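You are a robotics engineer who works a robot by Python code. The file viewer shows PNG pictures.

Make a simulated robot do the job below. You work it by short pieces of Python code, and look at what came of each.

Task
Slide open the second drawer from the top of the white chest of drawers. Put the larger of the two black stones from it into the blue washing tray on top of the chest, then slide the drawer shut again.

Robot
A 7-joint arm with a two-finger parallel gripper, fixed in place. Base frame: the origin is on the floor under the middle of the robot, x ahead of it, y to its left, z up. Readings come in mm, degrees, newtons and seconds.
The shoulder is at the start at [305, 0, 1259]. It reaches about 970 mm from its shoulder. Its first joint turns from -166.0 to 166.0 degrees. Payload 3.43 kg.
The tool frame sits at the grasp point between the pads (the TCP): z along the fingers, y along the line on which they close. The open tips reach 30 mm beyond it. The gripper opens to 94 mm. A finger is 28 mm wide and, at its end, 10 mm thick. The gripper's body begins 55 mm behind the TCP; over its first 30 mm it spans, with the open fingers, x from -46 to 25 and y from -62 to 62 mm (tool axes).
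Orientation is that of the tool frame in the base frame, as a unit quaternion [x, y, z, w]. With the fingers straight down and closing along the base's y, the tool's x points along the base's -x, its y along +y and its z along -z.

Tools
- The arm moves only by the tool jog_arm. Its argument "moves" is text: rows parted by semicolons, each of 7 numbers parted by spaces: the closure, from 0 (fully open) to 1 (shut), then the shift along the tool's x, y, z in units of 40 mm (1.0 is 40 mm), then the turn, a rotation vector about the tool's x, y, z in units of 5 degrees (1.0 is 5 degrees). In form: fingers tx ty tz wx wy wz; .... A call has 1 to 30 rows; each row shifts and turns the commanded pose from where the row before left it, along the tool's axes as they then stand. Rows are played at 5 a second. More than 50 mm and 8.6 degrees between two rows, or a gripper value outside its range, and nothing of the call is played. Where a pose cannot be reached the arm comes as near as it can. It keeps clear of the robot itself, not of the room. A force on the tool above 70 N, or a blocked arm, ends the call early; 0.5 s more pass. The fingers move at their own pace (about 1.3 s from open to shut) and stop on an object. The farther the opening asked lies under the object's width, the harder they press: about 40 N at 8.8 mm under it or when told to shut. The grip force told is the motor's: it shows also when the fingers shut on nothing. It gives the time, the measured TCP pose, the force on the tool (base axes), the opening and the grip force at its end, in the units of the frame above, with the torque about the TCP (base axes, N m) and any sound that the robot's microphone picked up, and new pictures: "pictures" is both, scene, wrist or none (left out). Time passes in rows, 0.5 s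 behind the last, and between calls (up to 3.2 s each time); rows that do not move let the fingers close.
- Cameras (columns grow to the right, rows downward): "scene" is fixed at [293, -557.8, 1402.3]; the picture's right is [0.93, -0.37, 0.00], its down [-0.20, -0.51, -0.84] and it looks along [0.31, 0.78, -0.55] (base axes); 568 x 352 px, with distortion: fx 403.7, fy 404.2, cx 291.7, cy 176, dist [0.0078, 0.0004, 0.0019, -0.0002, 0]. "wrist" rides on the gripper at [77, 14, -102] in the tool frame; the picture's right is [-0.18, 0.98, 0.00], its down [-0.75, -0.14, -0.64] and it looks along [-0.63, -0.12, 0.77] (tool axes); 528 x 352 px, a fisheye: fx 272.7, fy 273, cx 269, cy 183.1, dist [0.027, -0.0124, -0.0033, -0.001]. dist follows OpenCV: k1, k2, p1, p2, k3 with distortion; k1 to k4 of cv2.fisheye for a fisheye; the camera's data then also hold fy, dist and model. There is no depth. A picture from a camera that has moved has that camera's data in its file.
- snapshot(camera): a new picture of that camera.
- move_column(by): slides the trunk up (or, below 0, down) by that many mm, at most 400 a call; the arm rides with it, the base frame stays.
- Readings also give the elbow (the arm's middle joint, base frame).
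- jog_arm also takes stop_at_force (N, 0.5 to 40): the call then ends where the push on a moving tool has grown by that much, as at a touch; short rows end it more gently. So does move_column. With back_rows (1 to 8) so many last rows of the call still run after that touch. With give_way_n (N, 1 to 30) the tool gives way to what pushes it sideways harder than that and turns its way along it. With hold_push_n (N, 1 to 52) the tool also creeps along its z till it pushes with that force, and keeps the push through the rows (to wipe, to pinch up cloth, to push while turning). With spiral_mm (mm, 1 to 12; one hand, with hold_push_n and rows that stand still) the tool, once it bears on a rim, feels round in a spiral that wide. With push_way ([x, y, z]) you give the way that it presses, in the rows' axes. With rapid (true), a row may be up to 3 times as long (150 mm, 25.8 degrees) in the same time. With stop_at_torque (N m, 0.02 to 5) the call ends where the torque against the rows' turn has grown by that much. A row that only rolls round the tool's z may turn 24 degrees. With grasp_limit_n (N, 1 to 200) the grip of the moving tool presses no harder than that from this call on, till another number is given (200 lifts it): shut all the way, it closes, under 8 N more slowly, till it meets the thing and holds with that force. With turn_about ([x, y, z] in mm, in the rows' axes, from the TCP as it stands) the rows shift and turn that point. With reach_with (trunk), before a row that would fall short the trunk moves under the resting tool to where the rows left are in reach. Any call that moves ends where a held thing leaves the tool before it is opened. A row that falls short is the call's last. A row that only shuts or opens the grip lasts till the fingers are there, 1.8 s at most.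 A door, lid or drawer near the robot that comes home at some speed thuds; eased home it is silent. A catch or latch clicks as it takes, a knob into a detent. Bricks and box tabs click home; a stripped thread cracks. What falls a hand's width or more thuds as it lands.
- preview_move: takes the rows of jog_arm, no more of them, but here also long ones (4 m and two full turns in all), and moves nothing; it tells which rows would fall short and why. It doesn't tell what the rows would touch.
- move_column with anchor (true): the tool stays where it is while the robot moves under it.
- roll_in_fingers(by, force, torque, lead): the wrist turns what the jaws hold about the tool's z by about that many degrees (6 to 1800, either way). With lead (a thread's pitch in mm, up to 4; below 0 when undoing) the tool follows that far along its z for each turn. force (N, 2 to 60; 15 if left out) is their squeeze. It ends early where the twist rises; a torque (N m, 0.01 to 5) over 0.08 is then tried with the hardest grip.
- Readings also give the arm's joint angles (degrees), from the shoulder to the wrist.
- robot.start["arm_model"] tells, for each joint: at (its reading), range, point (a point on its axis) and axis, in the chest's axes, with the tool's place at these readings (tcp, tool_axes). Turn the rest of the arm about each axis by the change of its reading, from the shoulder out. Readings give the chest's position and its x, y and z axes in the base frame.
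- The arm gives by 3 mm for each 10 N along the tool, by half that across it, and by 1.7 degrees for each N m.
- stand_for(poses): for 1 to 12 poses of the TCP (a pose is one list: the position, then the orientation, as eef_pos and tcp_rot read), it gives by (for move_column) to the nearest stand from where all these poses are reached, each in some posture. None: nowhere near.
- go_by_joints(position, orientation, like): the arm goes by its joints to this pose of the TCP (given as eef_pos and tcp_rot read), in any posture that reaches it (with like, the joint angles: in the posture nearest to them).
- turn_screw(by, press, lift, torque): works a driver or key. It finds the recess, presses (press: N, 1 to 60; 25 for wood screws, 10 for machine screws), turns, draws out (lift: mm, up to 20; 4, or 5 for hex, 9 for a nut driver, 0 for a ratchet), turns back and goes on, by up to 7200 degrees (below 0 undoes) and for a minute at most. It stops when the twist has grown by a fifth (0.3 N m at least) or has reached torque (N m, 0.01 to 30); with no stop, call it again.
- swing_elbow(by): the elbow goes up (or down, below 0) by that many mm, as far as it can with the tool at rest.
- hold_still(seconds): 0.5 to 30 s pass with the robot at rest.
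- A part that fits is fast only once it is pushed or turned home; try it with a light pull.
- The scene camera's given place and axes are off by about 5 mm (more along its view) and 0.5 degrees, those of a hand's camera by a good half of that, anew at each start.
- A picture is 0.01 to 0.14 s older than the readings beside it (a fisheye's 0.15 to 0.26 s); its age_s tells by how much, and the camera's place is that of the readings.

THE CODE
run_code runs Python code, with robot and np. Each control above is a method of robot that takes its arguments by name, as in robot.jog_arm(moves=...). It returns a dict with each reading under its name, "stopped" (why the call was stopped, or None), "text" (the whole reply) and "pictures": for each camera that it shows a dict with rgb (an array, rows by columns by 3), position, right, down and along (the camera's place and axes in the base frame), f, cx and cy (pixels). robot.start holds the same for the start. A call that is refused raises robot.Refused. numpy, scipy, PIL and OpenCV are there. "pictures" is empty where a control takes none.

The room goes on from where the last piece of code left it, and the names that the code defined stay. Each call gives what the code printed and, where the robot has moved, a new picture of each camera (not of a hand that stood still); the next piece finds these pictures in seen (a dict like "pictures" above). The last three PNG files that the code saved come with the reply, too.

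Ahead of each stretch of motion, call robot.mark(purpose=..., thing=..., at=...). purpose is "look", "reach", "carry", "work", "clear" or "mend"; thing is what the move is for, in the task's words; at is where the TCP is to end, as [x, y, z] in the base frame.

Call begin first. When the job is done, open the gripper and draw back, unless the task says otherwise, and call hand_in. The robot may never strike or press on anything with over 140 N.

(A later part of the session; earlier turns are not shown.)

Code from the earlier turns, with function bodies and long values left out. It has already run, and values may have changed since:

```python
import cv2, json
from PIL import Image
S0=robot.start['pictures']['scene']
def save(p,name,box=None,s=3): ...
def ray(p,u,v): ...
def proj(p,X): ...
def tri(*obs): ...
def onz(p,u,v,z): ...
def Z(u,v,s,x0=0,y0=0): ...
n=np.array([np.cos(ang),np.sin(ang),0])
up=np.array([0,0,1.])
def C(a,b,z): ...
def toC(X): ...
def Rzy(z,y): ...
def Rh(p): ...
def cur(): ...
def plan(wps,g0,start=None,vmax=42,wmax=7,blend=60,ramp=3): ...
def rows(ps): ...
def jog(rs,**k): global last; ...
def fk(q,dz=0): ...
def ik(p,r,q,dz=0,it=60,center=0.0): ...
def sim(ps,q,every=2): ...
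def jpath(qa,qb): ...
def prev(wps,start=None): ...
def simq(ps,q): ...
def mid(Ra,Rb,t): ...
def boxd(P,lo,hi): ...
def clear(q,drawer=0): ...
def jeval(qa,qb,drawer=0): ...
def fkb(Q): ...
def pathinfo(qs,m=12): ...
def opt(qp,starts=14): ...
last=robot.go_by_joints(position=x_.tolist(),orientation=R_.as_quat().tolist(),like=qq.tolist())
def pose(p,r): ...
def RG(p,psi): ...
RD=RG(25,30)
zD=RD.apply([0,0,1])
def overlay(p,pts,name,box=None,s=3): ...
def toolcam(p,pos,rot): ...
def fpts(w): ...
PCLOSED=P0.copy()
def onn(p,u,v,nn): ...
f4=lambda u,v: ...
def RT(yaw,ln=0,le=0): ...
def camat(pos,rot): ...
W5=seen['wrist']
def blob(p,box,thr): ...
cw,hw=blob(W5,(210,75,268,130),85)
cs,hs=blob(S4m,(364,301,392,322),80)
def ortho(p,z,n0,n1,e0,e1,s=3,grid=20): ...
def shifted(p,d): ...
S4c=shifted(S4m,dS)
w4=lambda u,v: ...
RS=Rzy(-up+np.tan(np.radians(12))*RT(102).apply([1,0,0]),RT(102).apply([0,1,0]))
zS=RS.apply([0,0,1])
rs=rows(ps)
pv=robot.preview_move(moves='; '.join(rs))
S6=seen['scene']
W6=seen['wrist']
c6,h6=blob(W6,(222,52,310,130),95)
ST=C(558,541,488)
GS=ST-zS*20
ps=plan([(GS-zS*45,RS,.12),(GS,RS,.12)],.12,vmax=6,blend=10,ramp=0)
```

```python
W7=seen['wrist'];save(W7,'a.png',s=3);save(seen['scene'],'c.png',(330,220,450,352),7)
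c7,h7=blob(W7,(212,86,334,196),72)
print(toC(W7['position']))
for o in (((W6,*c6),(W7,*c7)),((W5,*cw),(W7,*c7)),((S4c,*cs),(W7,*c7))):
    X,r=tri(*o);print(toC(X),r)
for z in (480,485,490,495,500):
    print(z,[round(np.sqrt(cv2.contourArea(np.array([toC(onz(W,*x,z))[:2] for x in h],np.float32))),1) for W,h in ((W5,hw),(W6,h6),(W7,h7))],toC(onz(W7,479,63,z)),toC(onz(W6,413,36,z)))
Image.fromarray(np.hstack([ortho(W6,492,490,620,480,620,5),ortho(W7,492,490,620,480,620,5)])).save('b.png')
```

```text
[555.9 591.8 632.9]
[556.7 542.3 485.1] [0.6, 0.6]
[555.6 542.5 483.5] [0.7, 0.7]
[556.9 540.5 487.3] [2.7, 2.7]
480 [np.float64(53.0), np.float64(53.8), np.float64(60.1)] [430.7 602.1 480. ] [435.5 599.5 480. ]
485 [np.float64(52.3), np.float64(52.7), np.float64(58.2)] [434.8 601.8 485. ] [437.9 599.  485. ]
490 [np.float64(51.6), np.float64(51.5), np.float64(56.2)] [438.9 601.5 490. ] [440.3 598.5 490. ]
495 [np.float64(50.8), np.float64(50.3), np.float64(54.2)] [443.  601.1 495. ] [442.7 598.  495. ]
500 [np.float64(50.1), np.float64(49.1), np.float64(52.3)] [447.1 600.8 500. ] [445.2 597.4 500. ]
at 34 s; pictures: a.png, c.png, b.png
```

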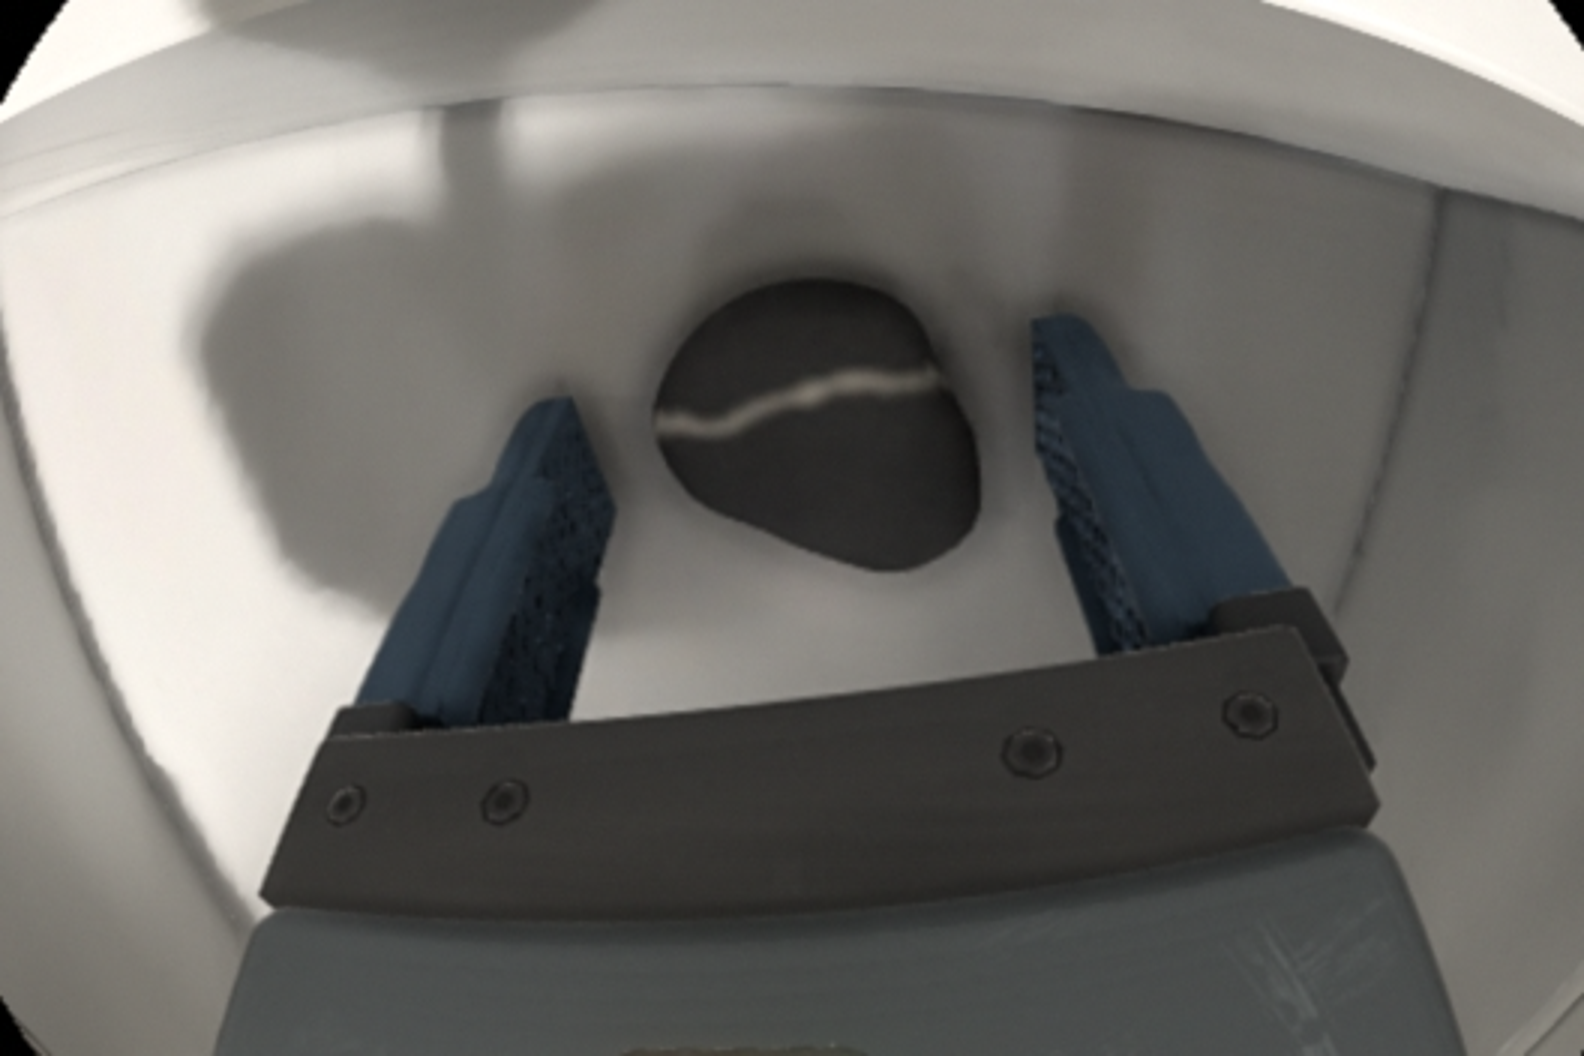

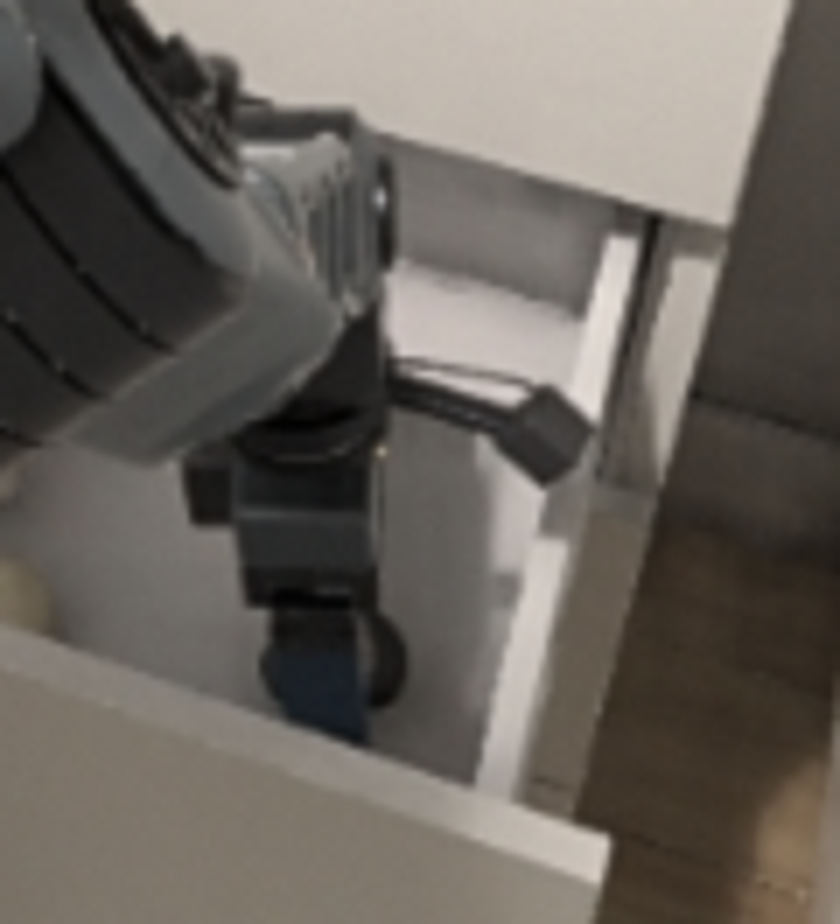

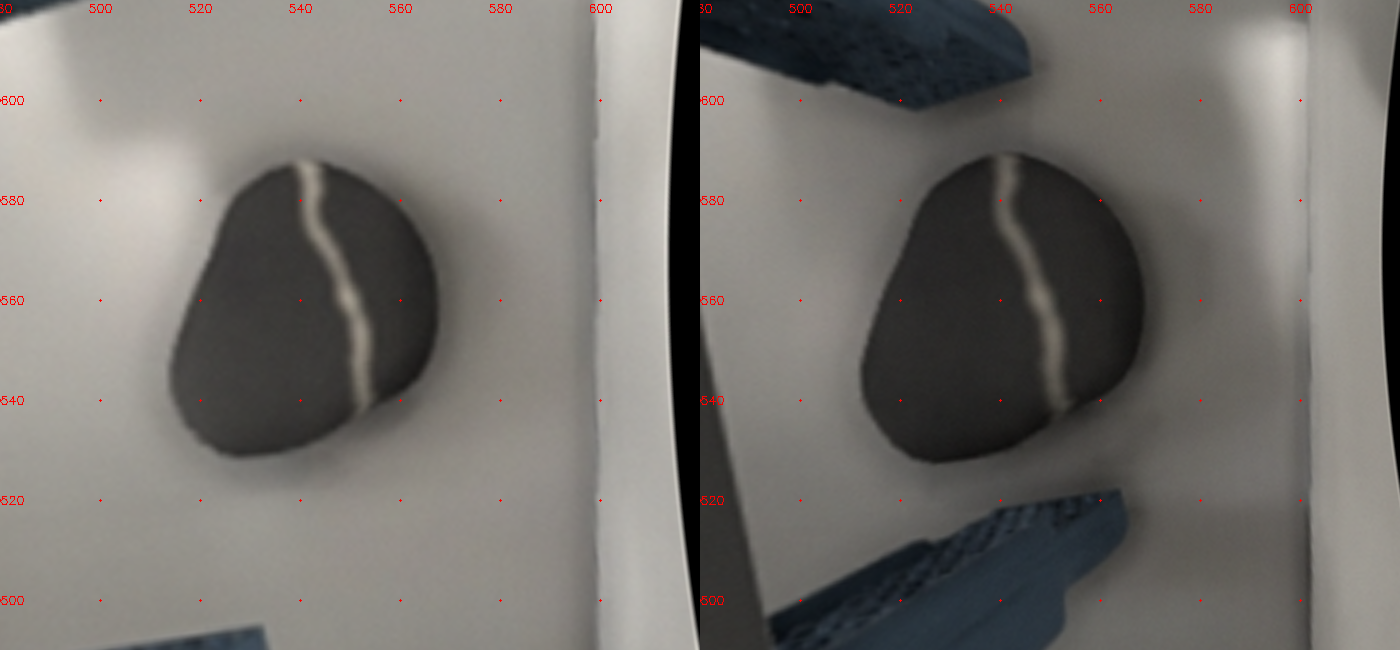

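```python
robot.mark(purpose='reach',thing='larger black stone',at=cur()[0].round().tolist())
jog(['1 0 0 0 0 0 0','1 0 0 0 0 0 0'],grasp_limit_n=25);PG,RGs=cur()
```

```text
clock: 35.6
eef_pos: [773.3, 10.8, 514.1]
tcp_rot: [0.953, -0.284, 0.098, 0.029]
ft_force: [0.0, -0.5, -0.6]
mean force: [-0.32, -0.25, 0.14]
ft_torque: [0.02, 0.0, 0.01]
width: 55.8
grip_force: 23.1
joint angles: [40.2, 42.1, -113.9, 61.4, -145.1, 52.1, 87.9]
elbow: [525.9, -140.9, 950.7]
joints allow a turn about the tool's z of: [100.0, -280.0]
trunk travel left (down, up): [-375.0, 115.0]
chest position: [307.0, 1.2, 1257.4]
chest axes: [[1.0, 0.0, -0.0015], [0.0, 1.0, 0.0], [0.0015, 0.0, 1.0]]
C [557.3 536.3 514.1]
at 36 s; pictures: scene, wrist
```

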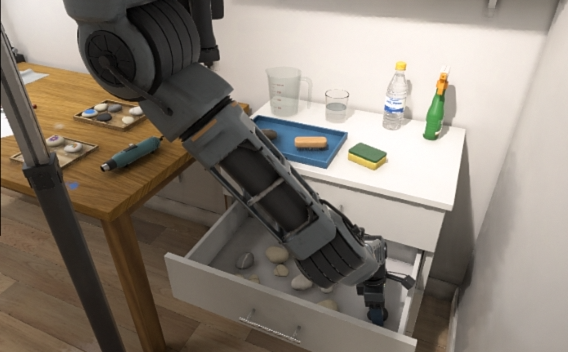

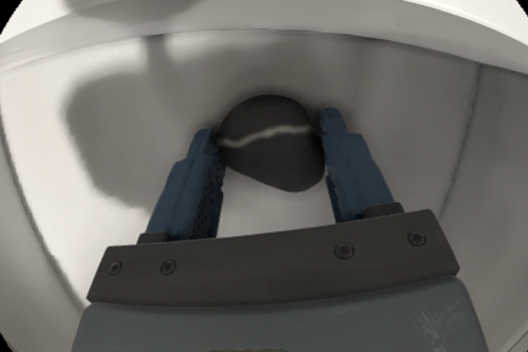

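```python
PL=C(856,145,838)
ps=plan([(C(552,518,640),RS,1),(C(555,400,900),RS,1),(C(740,220,930),RS,1),(PL+C(-12,5,65),RS,1)],1,vmax=36,blend=55);rs=rows(ps)
sim(ps,np.array(last['joint angles']),3)
pv=robot.preview_move(moves='; '.join(rs));print(len(rs),pv['text'])
if 'every row' in pv['text']:
    robot.mark(purpose='carry',thing='larger black stone',at=PL.round().tolist())
    jog(rs)
```

```text
0 [557.3 536.3 514.1] [  39.8   42.  -113.7   60.4 -144.6   51.6   87.3] 0.0 elb [277.8 467.5 949.4]
3 [555.1 528.8 565.8] [  46.4   45.7 -116.4   74.6 -146.2   60.    90.9] 0.0 elb [247.2 490.9 965.3]
6 [552.5 504.9 666.5] [  52.5   51.8 -117.    96.  -145.4   74.1   96.5] 0.0 elb [213.7 521.8 996.3]
9 [553.4 462.7 761.9] [  52.9   55.5 -113.5  112.7 -142.4   87.8  103. ] 0.0 elb [ 209.9  539.2 1018.2]
12 [554.9 419.4 856.6] [  49.2   57.7 -105.7  125.6 -136.2  101.4  110.2] 0.0 elb [ 232.1  550.8 1035.1]
15 [595.8 360.3 906.6] [  35.7   56.9  -96.1  126.6 -131.4  110.8  118.7] 0.0 elb [ 311.6  537.9 1035.4]
18 [670.1 288.  918.7] [  16.9   56.7  -87.8  116.7 -129.9  113.2  124.8] 0.0 elb [ 412.2  492.5 1039.4]
21 [746.3 218.3 924.8] [  -0.2   59.4  -81.2  102.4 -128.7  111.2  126.9] 0.0 elb [ 493.6  431.9 1059.1]
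24 [822.8 164.3 908.5] [ -14.4   62.7  -77.8   82.9 -128.9  104.3  123.8] 0.0 elb [ 548.8  363.4 1081.4]
26 [844. 150. 903.] [ -18.6   63.7  -76.9   76.5 -128.8  101.9  122.3] 0.0 elb [ 561.8  340.9 1088.8]
26 every row is in reach
clock: 41.7
eef_pos: [701.5, 487.4, 903.9]
tcp_rot: [0.953, -0.285, 0.103, 0.029]
ft_force: [0.2, 0.8, -1.4]
ft_torque: [0.03, 0.04, 0.01]
width: 55.8
grip_force: 23.2
joint angles: [-17.5, 73.6, -91.1, 77.4, -115.6, 93.0, 129.1]
elbow: [666.5, 155.5, 1144.4]
joints allow a turn about the tool's z of: [60.0, -300.0]
trunk travel left (down, up): [-375.0, 115.0]
chest position: [307.5, 2.3, 1258.9]
chest axes: [[1.0, 0.0001, -0.0016], [-0.0001, 1.0, -0.001], [0.0016, 0.001, 1.0]]
C [841.5 147.  903.9]
at 42 s; pictures: scene, wrist
```

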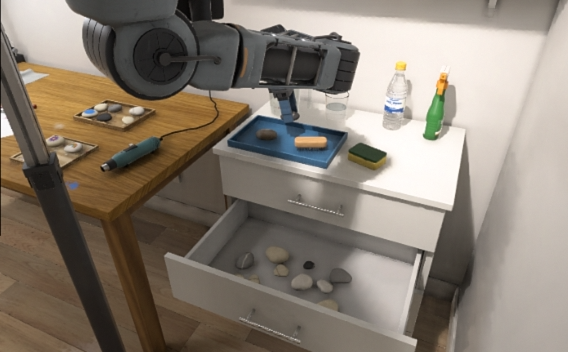

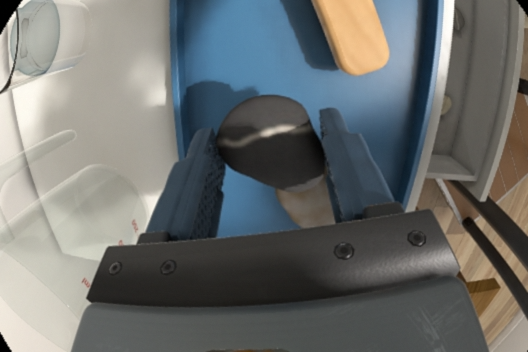

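```python
W8=seen['wrist'];S8=seen['scene']
def draw(im,P,n1,e0,s):
    pts=[(int((toC(x)[1]-e0)*s),int((n1-toC(x)[0])*s)) for x in P];cv2.polylines(im,[np.array(pts)],True,(0,255,0),1)
ims=[]
for p,z in ((W8,806),(W8,832),(S4c,820)):
    im=ortho(p,z,700,980,40,280,2.4,40)
    draw(im,[onz(W6,*x,498)-PG+PL for x in h6],980,40,2.4)
    for s in (-1,1): draw(im,[PL+RS.apply([x,s*y,20]) for x,y in ((-14,28),(14,28),(14,46),(-14,46))],980,40,2.4)
    ims.append(im)
Image.fromarray(np.hstack(ims)).save('a.png');save(W8,'b.png',s=3);print(toC(W8['position']))
```

```text
[ 841.7  203.5 1019.9]
at 42 s; pictures: a.png, b.png
```

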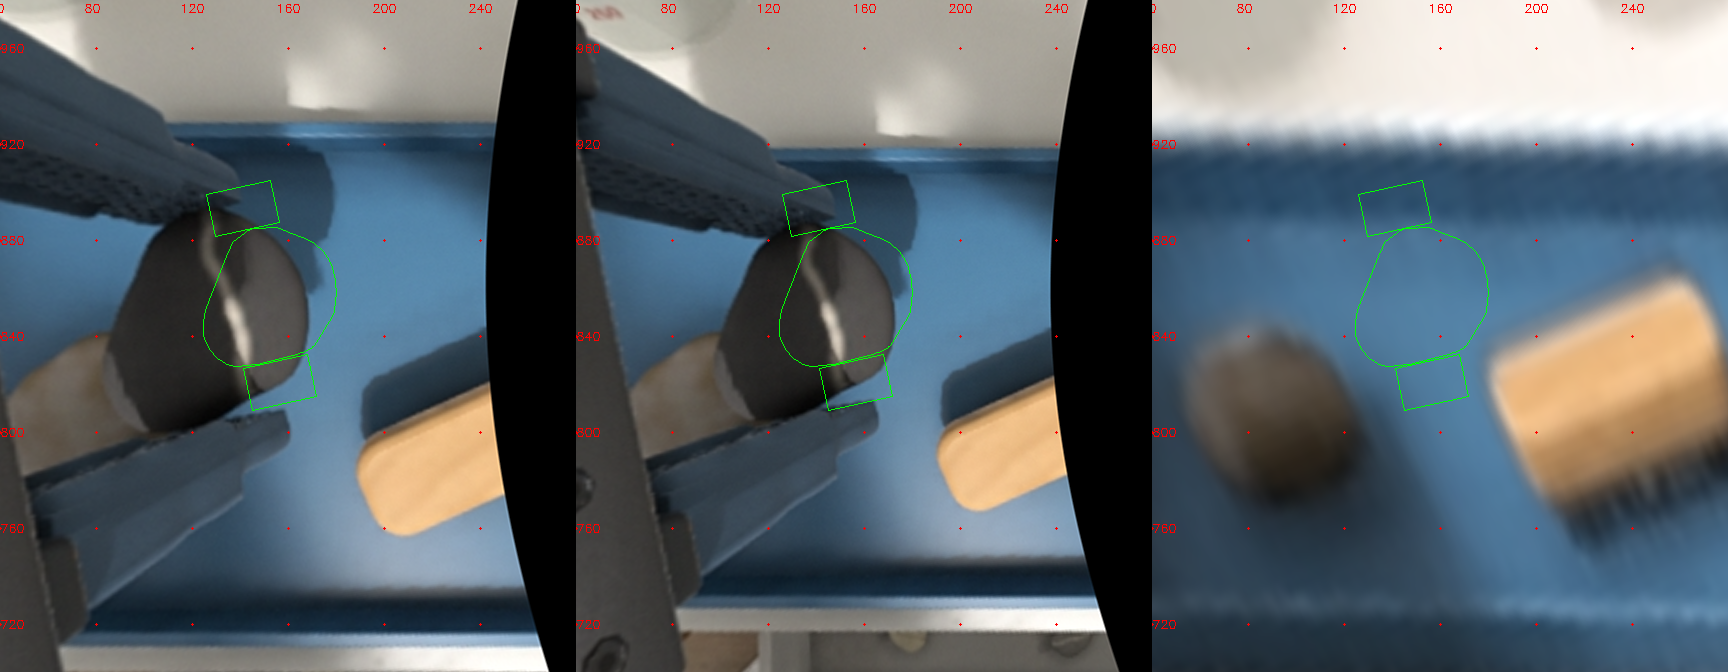

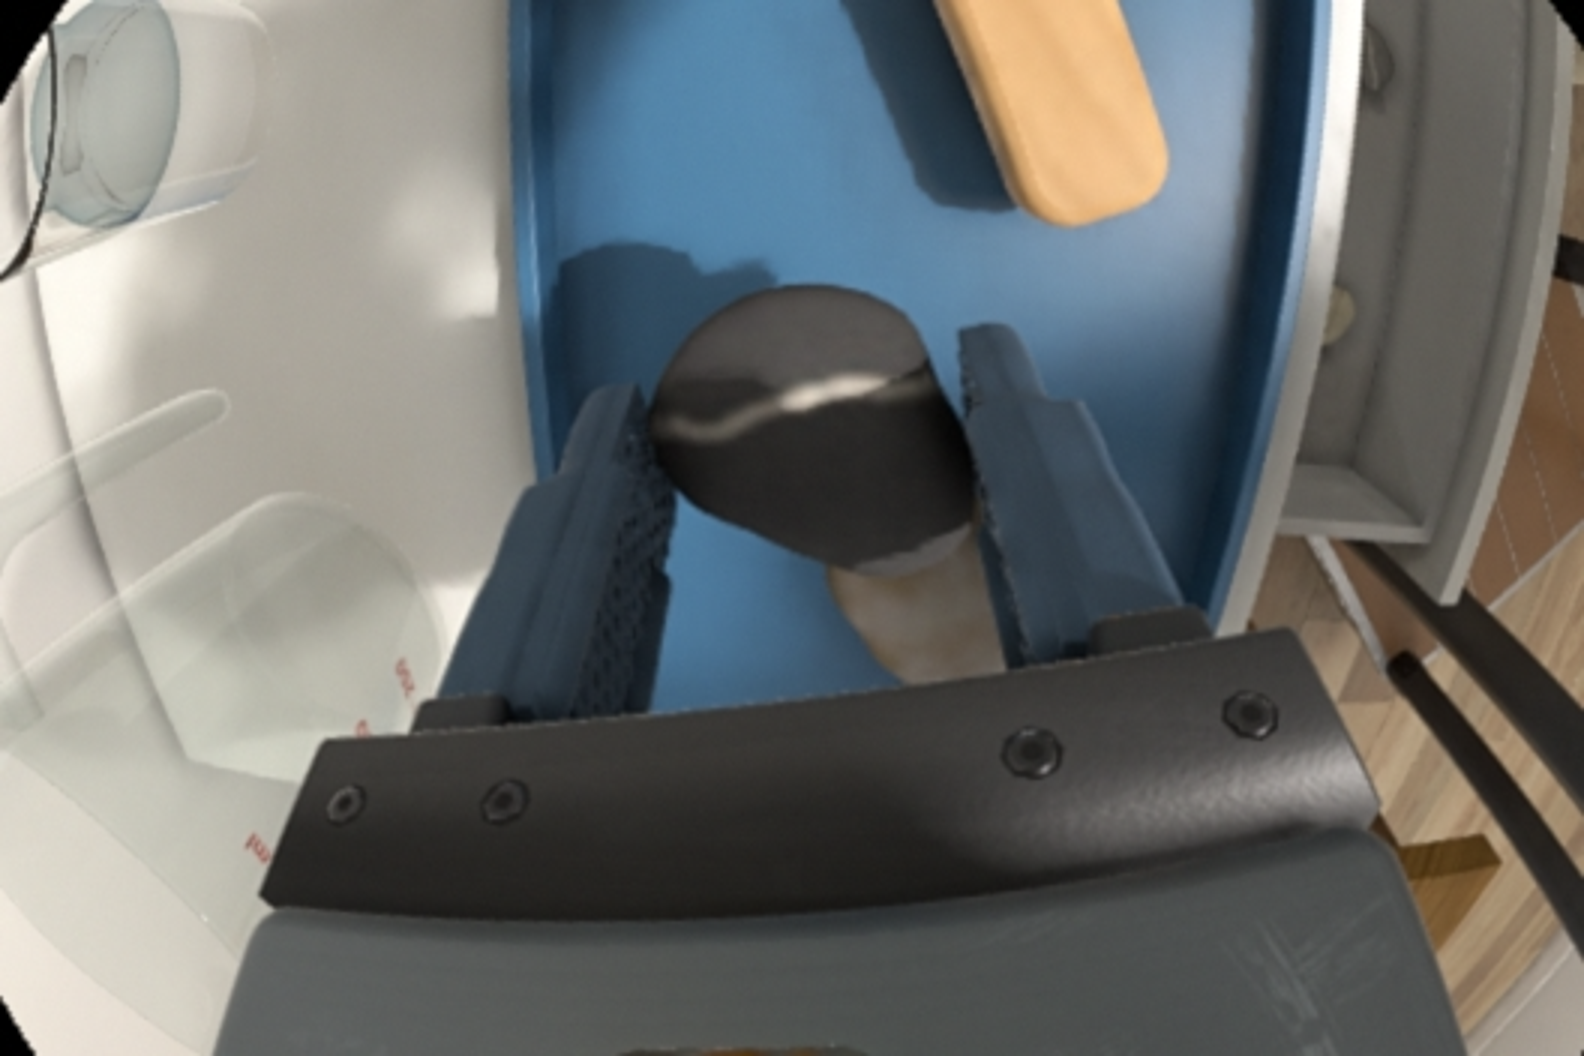

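```python
PL=C(855,150,838)
robot.mark(purpose='carry',thing='larger black stone',at=PL.round().tolist())
ps=plan([(PL+up*35,RS,1),(PL+up*10,RS,1)],1,vmax=6,blend=10,ramp=0)
ps+=[(PL+up*d,RS,1) for d in np.arange(7.5,-9,-2.0)]
jog(rows(ps),stop_at_force=2.5)
```

```text
clock: 46.0
eef_pos: [714.2, 495.5, 837.9]
tcp_rot: [0.953, -0.285, 0.098, 0.029]
ft_force: [0.0, -0.1, 1.2]
ft_torque: [0.01, -0.02, 0.0]
width: 55.8
grip_force: 23.2
joint angles: [-20.4, 69.5, -93.2, 67.9, -117.9, 86.3, 124.9]
elbow: [644.1, 168.3, 1116.5]
joints allow a turn about the tool's z of: [50.0, -300.0]
trunk travel left (down, up): [-374.0, 116.0]
chest position: [307.4, 2.2, 1258.8]
chest axes: [[1.0, 0.0, -0.0015], [0.0, 1.0, -0.001], [0.0015, 0.001, 1.0]]
stopped in row 17: the force on the tool changed by as much as was asked; the commanded pose now lies on the row's line, as far along as the tool got
C [856.2 150.2 837.9]
at 46 s; pictures: scene, wrist
```

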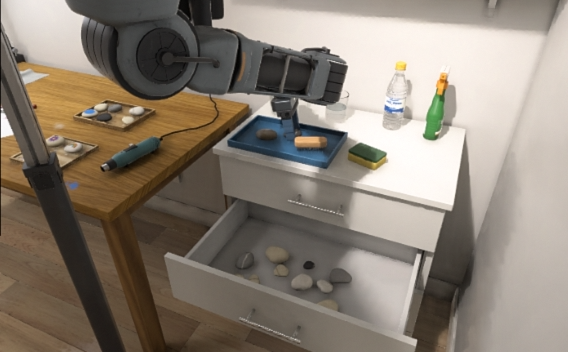

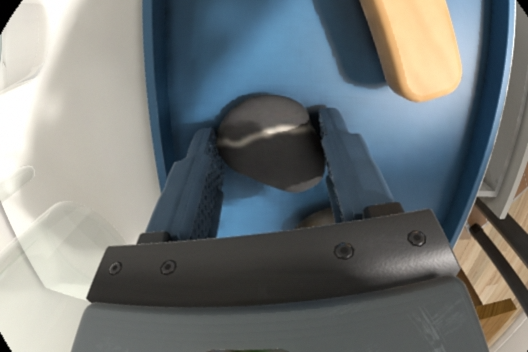

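```python
Pn=cur()[0]
robot.mark(purpose='clear',thing='larger black stone',at=(Pn+up*75).round().tolist())
jog(['0.26 0 0 0 0 0 0'])
Pn=cur()[0];GO=C(353,326,539.5)
wps=[(Pn+C(-5,-5,85),RS,.26),(C(600,420,905),mid(RS,RD,.2),.4),(C(325,470,710),mid(RS,RD,.75),.6),(GO-zD*90,RD,.62),(GO-zD*55,RD,.62)]
ps=plan(wps,.26,blend=40);rs=rows(ps);print(len(rs))
sim(ps,np.array(last['joint angles']),2)
print(robot.preview_move(moves='; '.join(rs))['text'])
ps2=ps[::2]+[ps[-1]]+[(GO+n*d,RD,1) for d in np.linspace(0,310,9)]
print(robot.preview_move(moves='; '.join(rows(ps2)))['text'])
```

```text
clock: 47.0
eef_pos: [716.3, 495.7, 836.8]
tcp_rot: [0.953, -0.285, 0.097, 0.03]
ft_force: [0.3, -1.3, -0.1]
mean force: [-0.13, -0.15, 0.31]
ft_torque: [-0.03, -0.03, 0.01]
width: 69.7
grip_force: 0.1
joint angles: [-20.4, 69.5, -93.2, 67.7, -117.8, 86.3, 124.8]
elbow: [644.1, 168.3, 1116.5]
joints allow a turn about the tool's z of: [50.0, -300.0]
trunk travel left (down, up): [-374.0, 116.0]
chest position: [307.5, 2.2, 1258.9]
chest axes: [[1.0, 0.0, -0.0016], [0.0, 1.0, -0.001], [0.0016, 0.001, 1.0]]
C [857.8 151.5 836.8]
28
0 [857.8 151.5 836.8] [ -20.7   69.4  -93.1   66.8 -117.7   85.9  124.3] 0.0 elb [ 577.   331.5 1115.5]
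2 [856.  149.7 867. ] [ -19.7   71.4  -92.1   70.2 -116.5   88.8  125.6] 0.0 elb [ 579.5  339.7 1129.3]
4 [839.6 161.4 916.6] [ -15.    74.3  -90.8   79.7 -114.9   93.2  128.5] 0.0 elb [ 573.4  372.2 1149.5]
6 [787.5 217.1 917.5] [  -1.7   73.   -93.2   95.7 -117.4   92.9  130.9] 0.0 elb [ 525.3  447.6 1139.1]
8 [732.8 276.3 913.8] [  12.    71.8  -96.5  108.5 -120.3   90.9  130.1] 0.0 elb [ 458.9  511.7 1129.3]
10 [678.1 335.5 910.2] [  26.2   71.5 -100.2  118.  -122.8   87.3  126.2] 0.0 elb [ 377.8  560.3 1124.5]
12 [623.3 394.5 906.4] [  40.8   72.  -103.9  124.4 -124.1   81.8  119. ] 0.0 elb [ 284.9  590.1 1125.7]
14 [562.7 426.8 878.6] [  56.9   70.2 -111.1  129.1 -128.2   71.3  110. ] 0.0 elb [ 177.7  588.  1109.5]
16 [497.6 438.6 832.4] [  73.9   68.9 -122.4  129.6 -130.3   54.5   96.8] 0.0 elb [  70.   553.2 1094.6]
18 [432.5 450.5 786.2] [  84.1   73.1 -134.   124.  -120.4   32.5   77.7] 0.0 elb [   2.6  525.7 1115.7]
20 [367.4 462.3 740. ] [  88.9   75.3 -143.3  113.   -73.3   19.    23.8] 0.0 elb [ -28.8  506.7 1126.4]
22 [318.8 453.2 687.5] [ 105.3   62.2 -140.3   99.3  -60.8   40.1   -4.6] 0.0 elb [ -66.7  406.6 1044.5]
24 [298.4 408.3 624.3] [ 112.4   51.9 -142.9   84.9  -55.1   52.1  -21.6] 0.0 elb [-47.8 351.5 986. ]
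26 [292.1 369.  573.2] [ 114.9   43.4 -144.5   70.5  -51.8   61.2  -33.4] 0.0 elb [-12.7 323.9 944.7]
28 [309.8 353.5 559.6] [ 114.8   40.6 -145.4   68.4  -52.1   60.5  -34.4] 0.0 elb [  2.3 318.3 932.4]
every row is in reach
every row is in reach
at 47 s; pictures: scene, wrist
```

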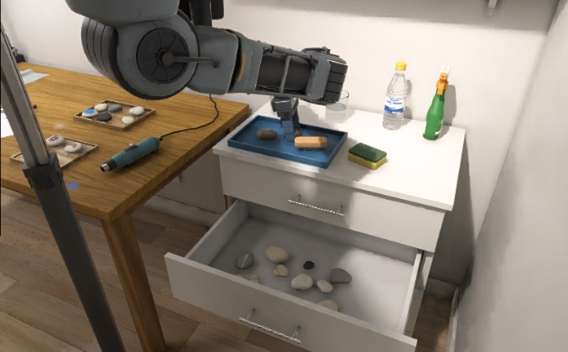

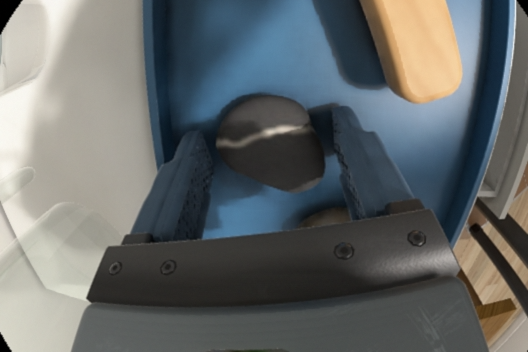

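```python
robot.mark(purpose='reach',thing='handle of the second drawer from the top',at=GO.round().tolist())
jog(rs,pictures='both')
W9=last['pictures']['wrist'];S9=last['pictures']['scene']
overlay(W9,[C(672.7-308,390.7,534),C(670.1-308,221.8,536.6),C(706.7-308,371.8,533.5),C(707.1-308,242.1,534.5)],'a.png',s=2);save(S9,'b.png',(215,55,365,175),7)
```

```text
clock: 53.7
eef_pos: [467.5, -34.0, 560.7]
tcp_rot: [0.806, -0.183, 0.002, -0.562]
ft_force: [0.1, 0.2, 0.2]
ft_torque: [-0.01, -0.02, 0.04]
width: 37.4
grip_force: 0.0
joint angles: [115.5, 40.8, -145.6, 69.0, -52.6, 60.4, -34.7]
elbow: [223.3, -222.5, 935.3]
joints allow a turn about the tool's z of: [200.0, -140.0]
trunk travel left (down, up): [-374.0, 116.0]
chest position: [306.7, -0.3, 1257.4]
chest axes: [[1.0, 0.0, -0.001], [0.0, 1.0, 0.0003], [0.001, -0.0003, 1.0]]
C [308.4 353.  560.7]
at 54 s; pictures: scene, wrist, a.png, b.png
```

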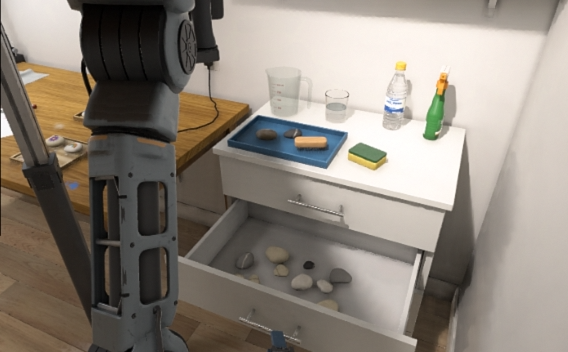

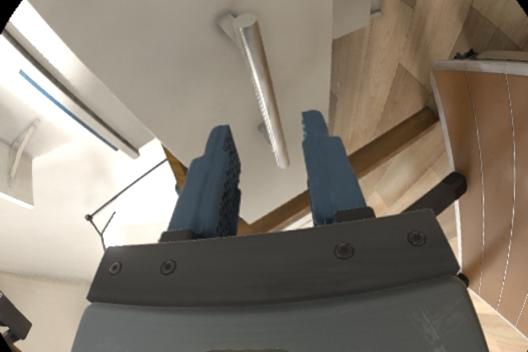

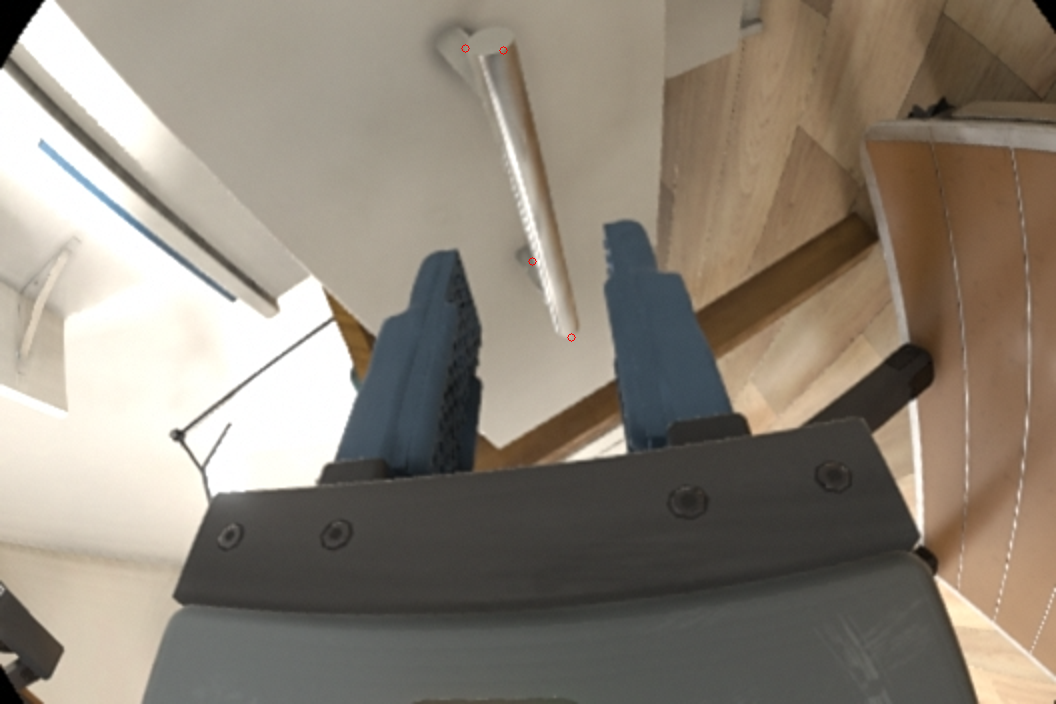

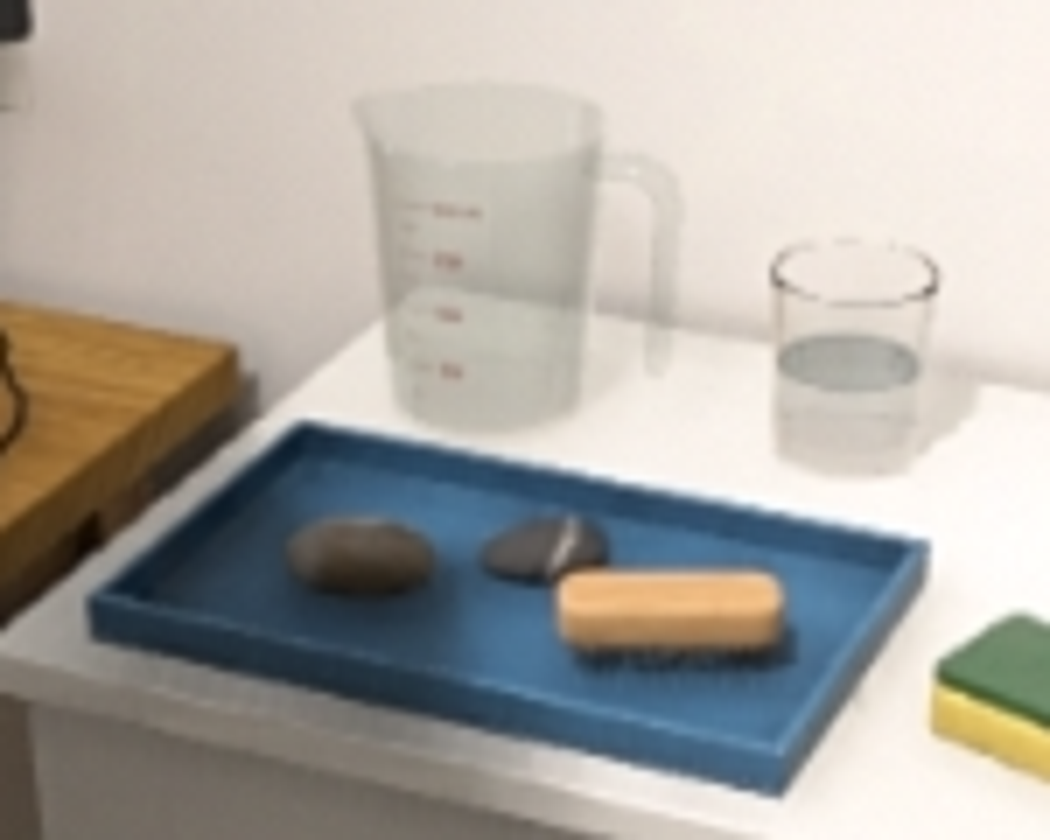

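```python
robot.mark(purpose='reach',thing='handle of the second drawer from the top',at=GO.round().tolist())
jog(rows(plan([(GO,RD,.62)],.62,vmax=20,ramp=2))+['0.62 0 0 0 0 0 0','1 0 0 0 0 0 0','1 0 0 0 0 0 0'],grasp_limit_n=200,pictures='wrist')
W10=last['pictures']['wrist'];P10=cur()[0]
if 8<last['width']<18 and np.linalg.norm(last['ft_force'])<15:
    Pn,Rn=cur();d=PCLOSED@n-Pn@n-22
    rs=rows(plan([(Pn+n*d,Rn,1)],1,vmax=16,ramp=3));pv=robot.preview_move(moves='; '.join(rs));print(pv['text'])
    if 'every row' in pv['text']:
        robot.mark(purpose='work',thing='second drawer from the top',at=PCLOSED.round().tolist())
        jog(rs,give_way_n=10)
```

```text
clock: 56.3
eef_pos: [480.9, 15.6, 539.6]
tcp_rot: [0.805, -0.185, -0.001, -0.564]
ft_force: [-1.8, -0.8, 6.5]
mean force: [-1.02, -0.25, 2.17]
ft_torque: [-0.04, -0.16, -0.03]
width: 11.8
grip_force: 40.4
joint angles: [115.7, 35.2, -146.7, 66.5, -55.4, 57.6, -33.8]
elbow: [233.8, -192.9, 910.5]
joints allow a turn about the tool's z of: [200.0, -140.0]
trunk travel left (down, up): [-374.0, 116.0]
chest position: [306.5, -0.2, 1257.6]
chest axes: [[1.0, 0.0, -0.0009], [0.0, 1.0, 0.0003], [0.0009, -0.0003, 1.0]]
C [352.8 327.2 539.6]
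every row is in reach
clock: 60.9
eef_pos: [683.5, 217.5, 539.0]
tcp_rot: [0.805, -0.178, -0.009, -0.565]
ft_force: [-5.4, 0.0, 11.4]
ft_torque: [0.11, 0.03, 0.4]
width: 11.8
grip_force: 39.7
joint angles: [48.1, 17.2, -89.4, 46.8, -59.5, 48.3, -23.0]
elbow: [412.9, -62.2, 871.5]
joints allow a turn about the tool's z of: [230.0, -150.0]
trunk travel left (down, up): [-374.0, 116.0]
chest position: [306.7, 0.1, 1257.6]
chest axes: [[1.0, 0.0, -0.001], [0.0, 1.0, 0.0], [0.001, 0.0, 1.0]]
C [638.8 326.2 539. ]
at 61 s; pictures: scene, wrist
```

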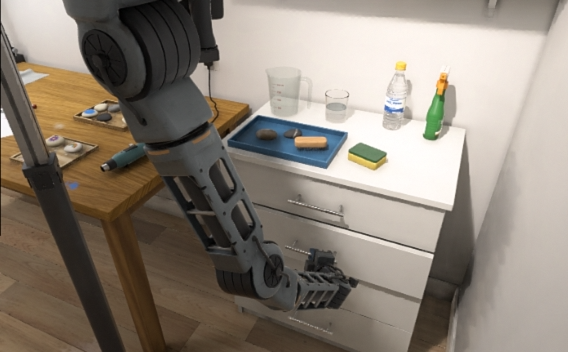

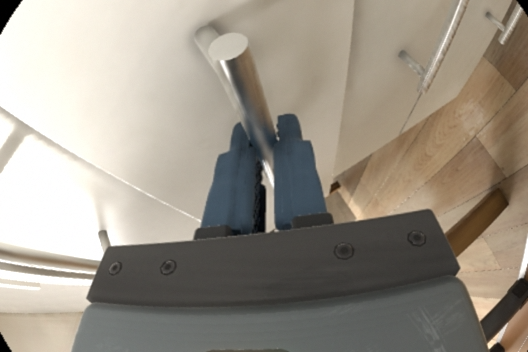

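```python
Pn,Rn=cur()
jog(rows(plan([(Pn+n*29+up*1,Rn,1)],1,vmax=3,ramp=0)),stop_at_force=10,give_way_n=10,pictures='both')
save(last['pictures']['scene'],'a.png',(200,100,480,352),4);save(last['pictures']['wrist'],'b.png',s=2)
```

```text
clock: 63.0
eef_pos: [696.4, 232.5, 538.8]
tcp_rot: [0.805, -0.18, -0.008, -0.565]
ft_force: [-2.9, -0.8, 2.0]
ft_torque: [-0.24, -0.24, -0.44]
width: 11.8
grip_force: 39.9
joint angles: [38.8, 18.6, -84.0, 43.7, -55.4, 46.9, -24.2]
elbow: [432.1, -52.8, 879.2]
joints allow a turn about the tool's z of: [220.0, -150.0]
trunk travel left (down, up): [-374.0, 116.0]
chest position: [306.4, -0.8, 1258.8]
chest axes: [[1.0, 0.0, -0.0013], [0.0, 1.0, -0.0002], [0.0013, 0.0002, 1.0]]
heard: click
stopped in row 9: the force on the tool changed by as much as was asked; the commanded pose now lies on the row's line, as far along as the tool got
C [658.5 324.6 538.8]
at 63 s; pictures: scene, wrist, a.png, b.png
```

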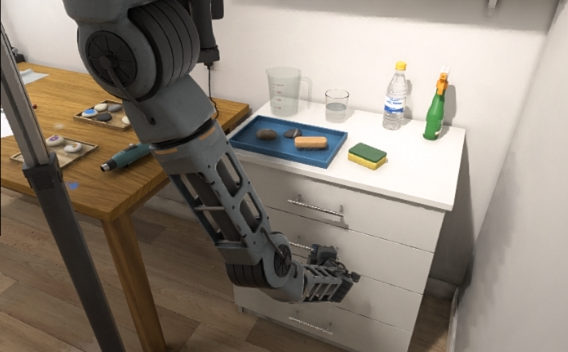

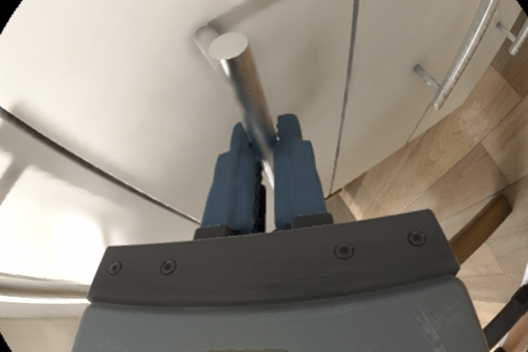

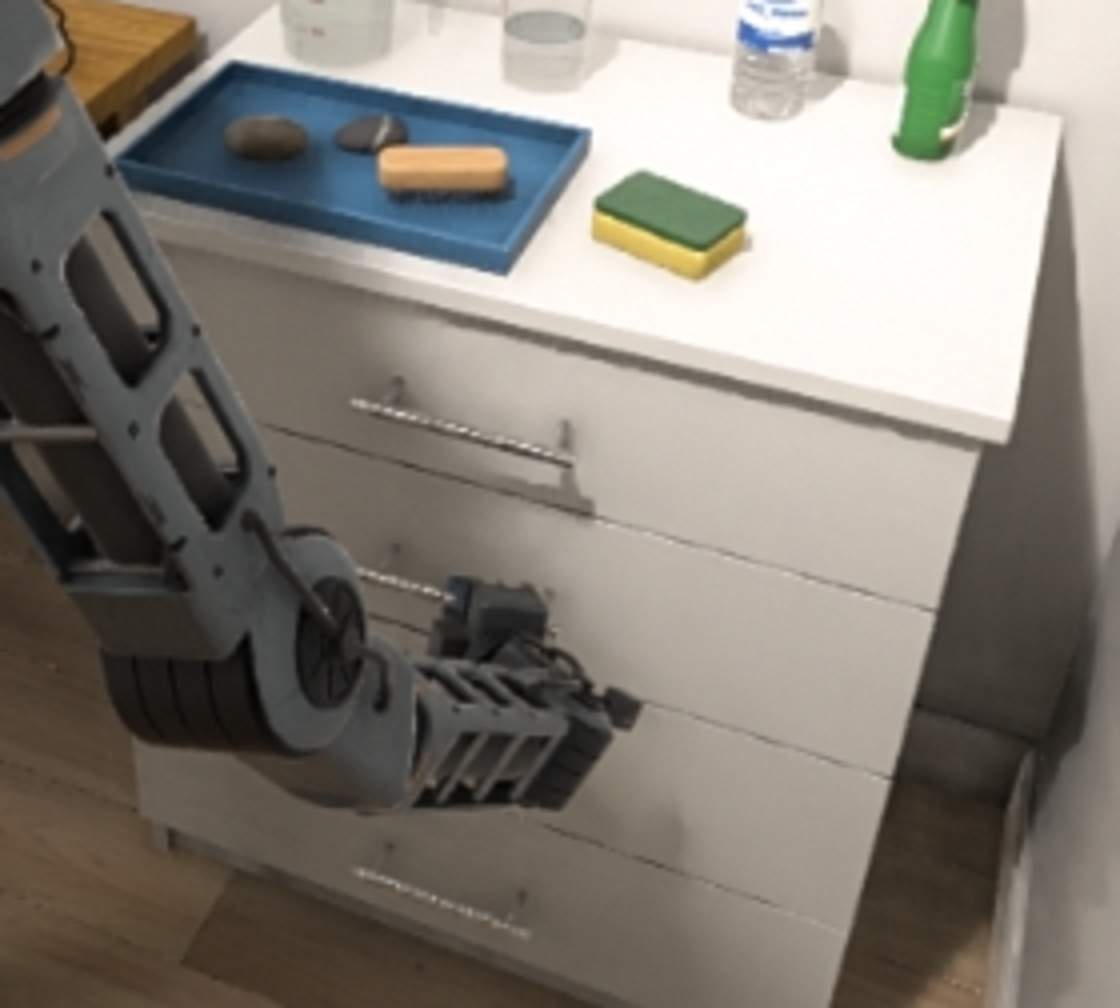

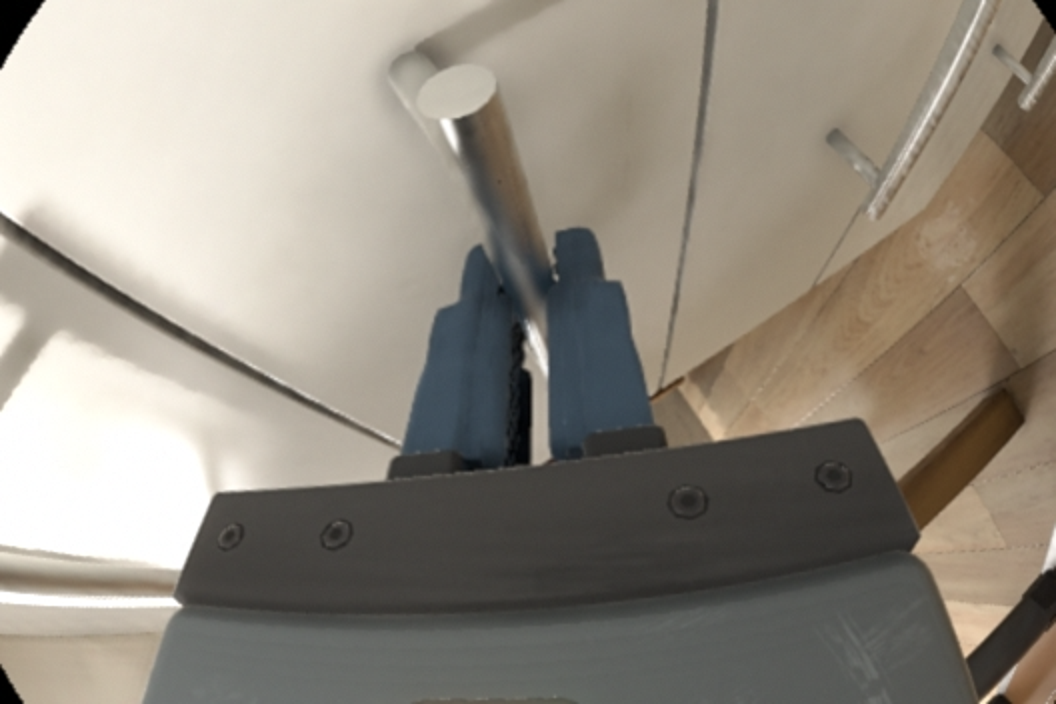

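```python
Pn,Rn=cur();E=Pn-zD*150
robot.mark(purpose='clear',thing='handle of the second drawer from the top',at=E.round().tolist())
jog(['0.64 0 0 0 0 0 0'])
assert last['width']>25
rs=rows(plan([(Pn-zD*25,Rn,.64),(Pn-zD*90,Rn,0),(E,Rn,0)],.64,vmax=28,blend=10));pv=robot.preview_move(moves='; '.join(rs));print(pv['text'])
if 'every row' in pv['text']: jog(rs,pictures='both')
SF=last['pictures']['scene'];WF=last['pictures']['wrist']
save(np.hstack([S0['rgb'][55:352,215:475],SF['rgb'][55:352,215:475]]),'a.png',s=3);save(WF,'b.png',s=2)
```

```text
clock: 64.8
eef_pos: [696.5, 232.2, 538.7]
tcp_rot: [0.806, -0.181, -0.009, -0.563]
ft_force: [-0.5, 0.5, -0.1]
mean force: [-0.78, -0.3, -0.01]
ft_torque: [-0.05, -0.02, 0.02]
width: 33.9
grip_force: 0.0
joint angles: [38.8, 18.7, -84.0, 43.6, -55.4, 46.9, -24.1]
elbow: [432.1, -52.8, 879.2]
joints allow a turn about the tool's z of: [220.0, -150.0]
trunk travel left (down, up): [-374.0, 116.0]
chest position: [306.5, -0.7, 1258.8]
chest axes: [[1.0, 0.0, -0.0014], [0.0, 1.0, -0.0002], [0.0014, 0.0002, 1.0]]
C [658.4 324.9 538.7]
every row is in reach
clock: 67.0
eef_pos: [666.3, 97.3, 593.3]
tcp_rot: [0.803, -0.18, -0.008, -0.568]
ft_force: [-0.5, 0.4, 0.3]
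ft_torque: [-0.02, 0.03, -0.01]
width: 94.1
grip_force: 0.0
joint angles: [85.6, 26.6, -117.4, 66.6, -64.7, 54.2, -13.1]
elbow: [353.0, -161.1, 893.3]
joints allow a turn about the tool's z of: [230.0, -160.0]
trunk travel left (down, up): [-374.0, 116.0]
chest position: [306.4, -1.1, 1258.8]
chest axes: [[1.0, 0.0, -0.0013], [0.0, 1.0, 0.0001], [0.0013, -0.0001, 1.0]]
C [542.  399.5 593.3]
at 67 s; pictures: scene, wrist, a.png, b.png
```

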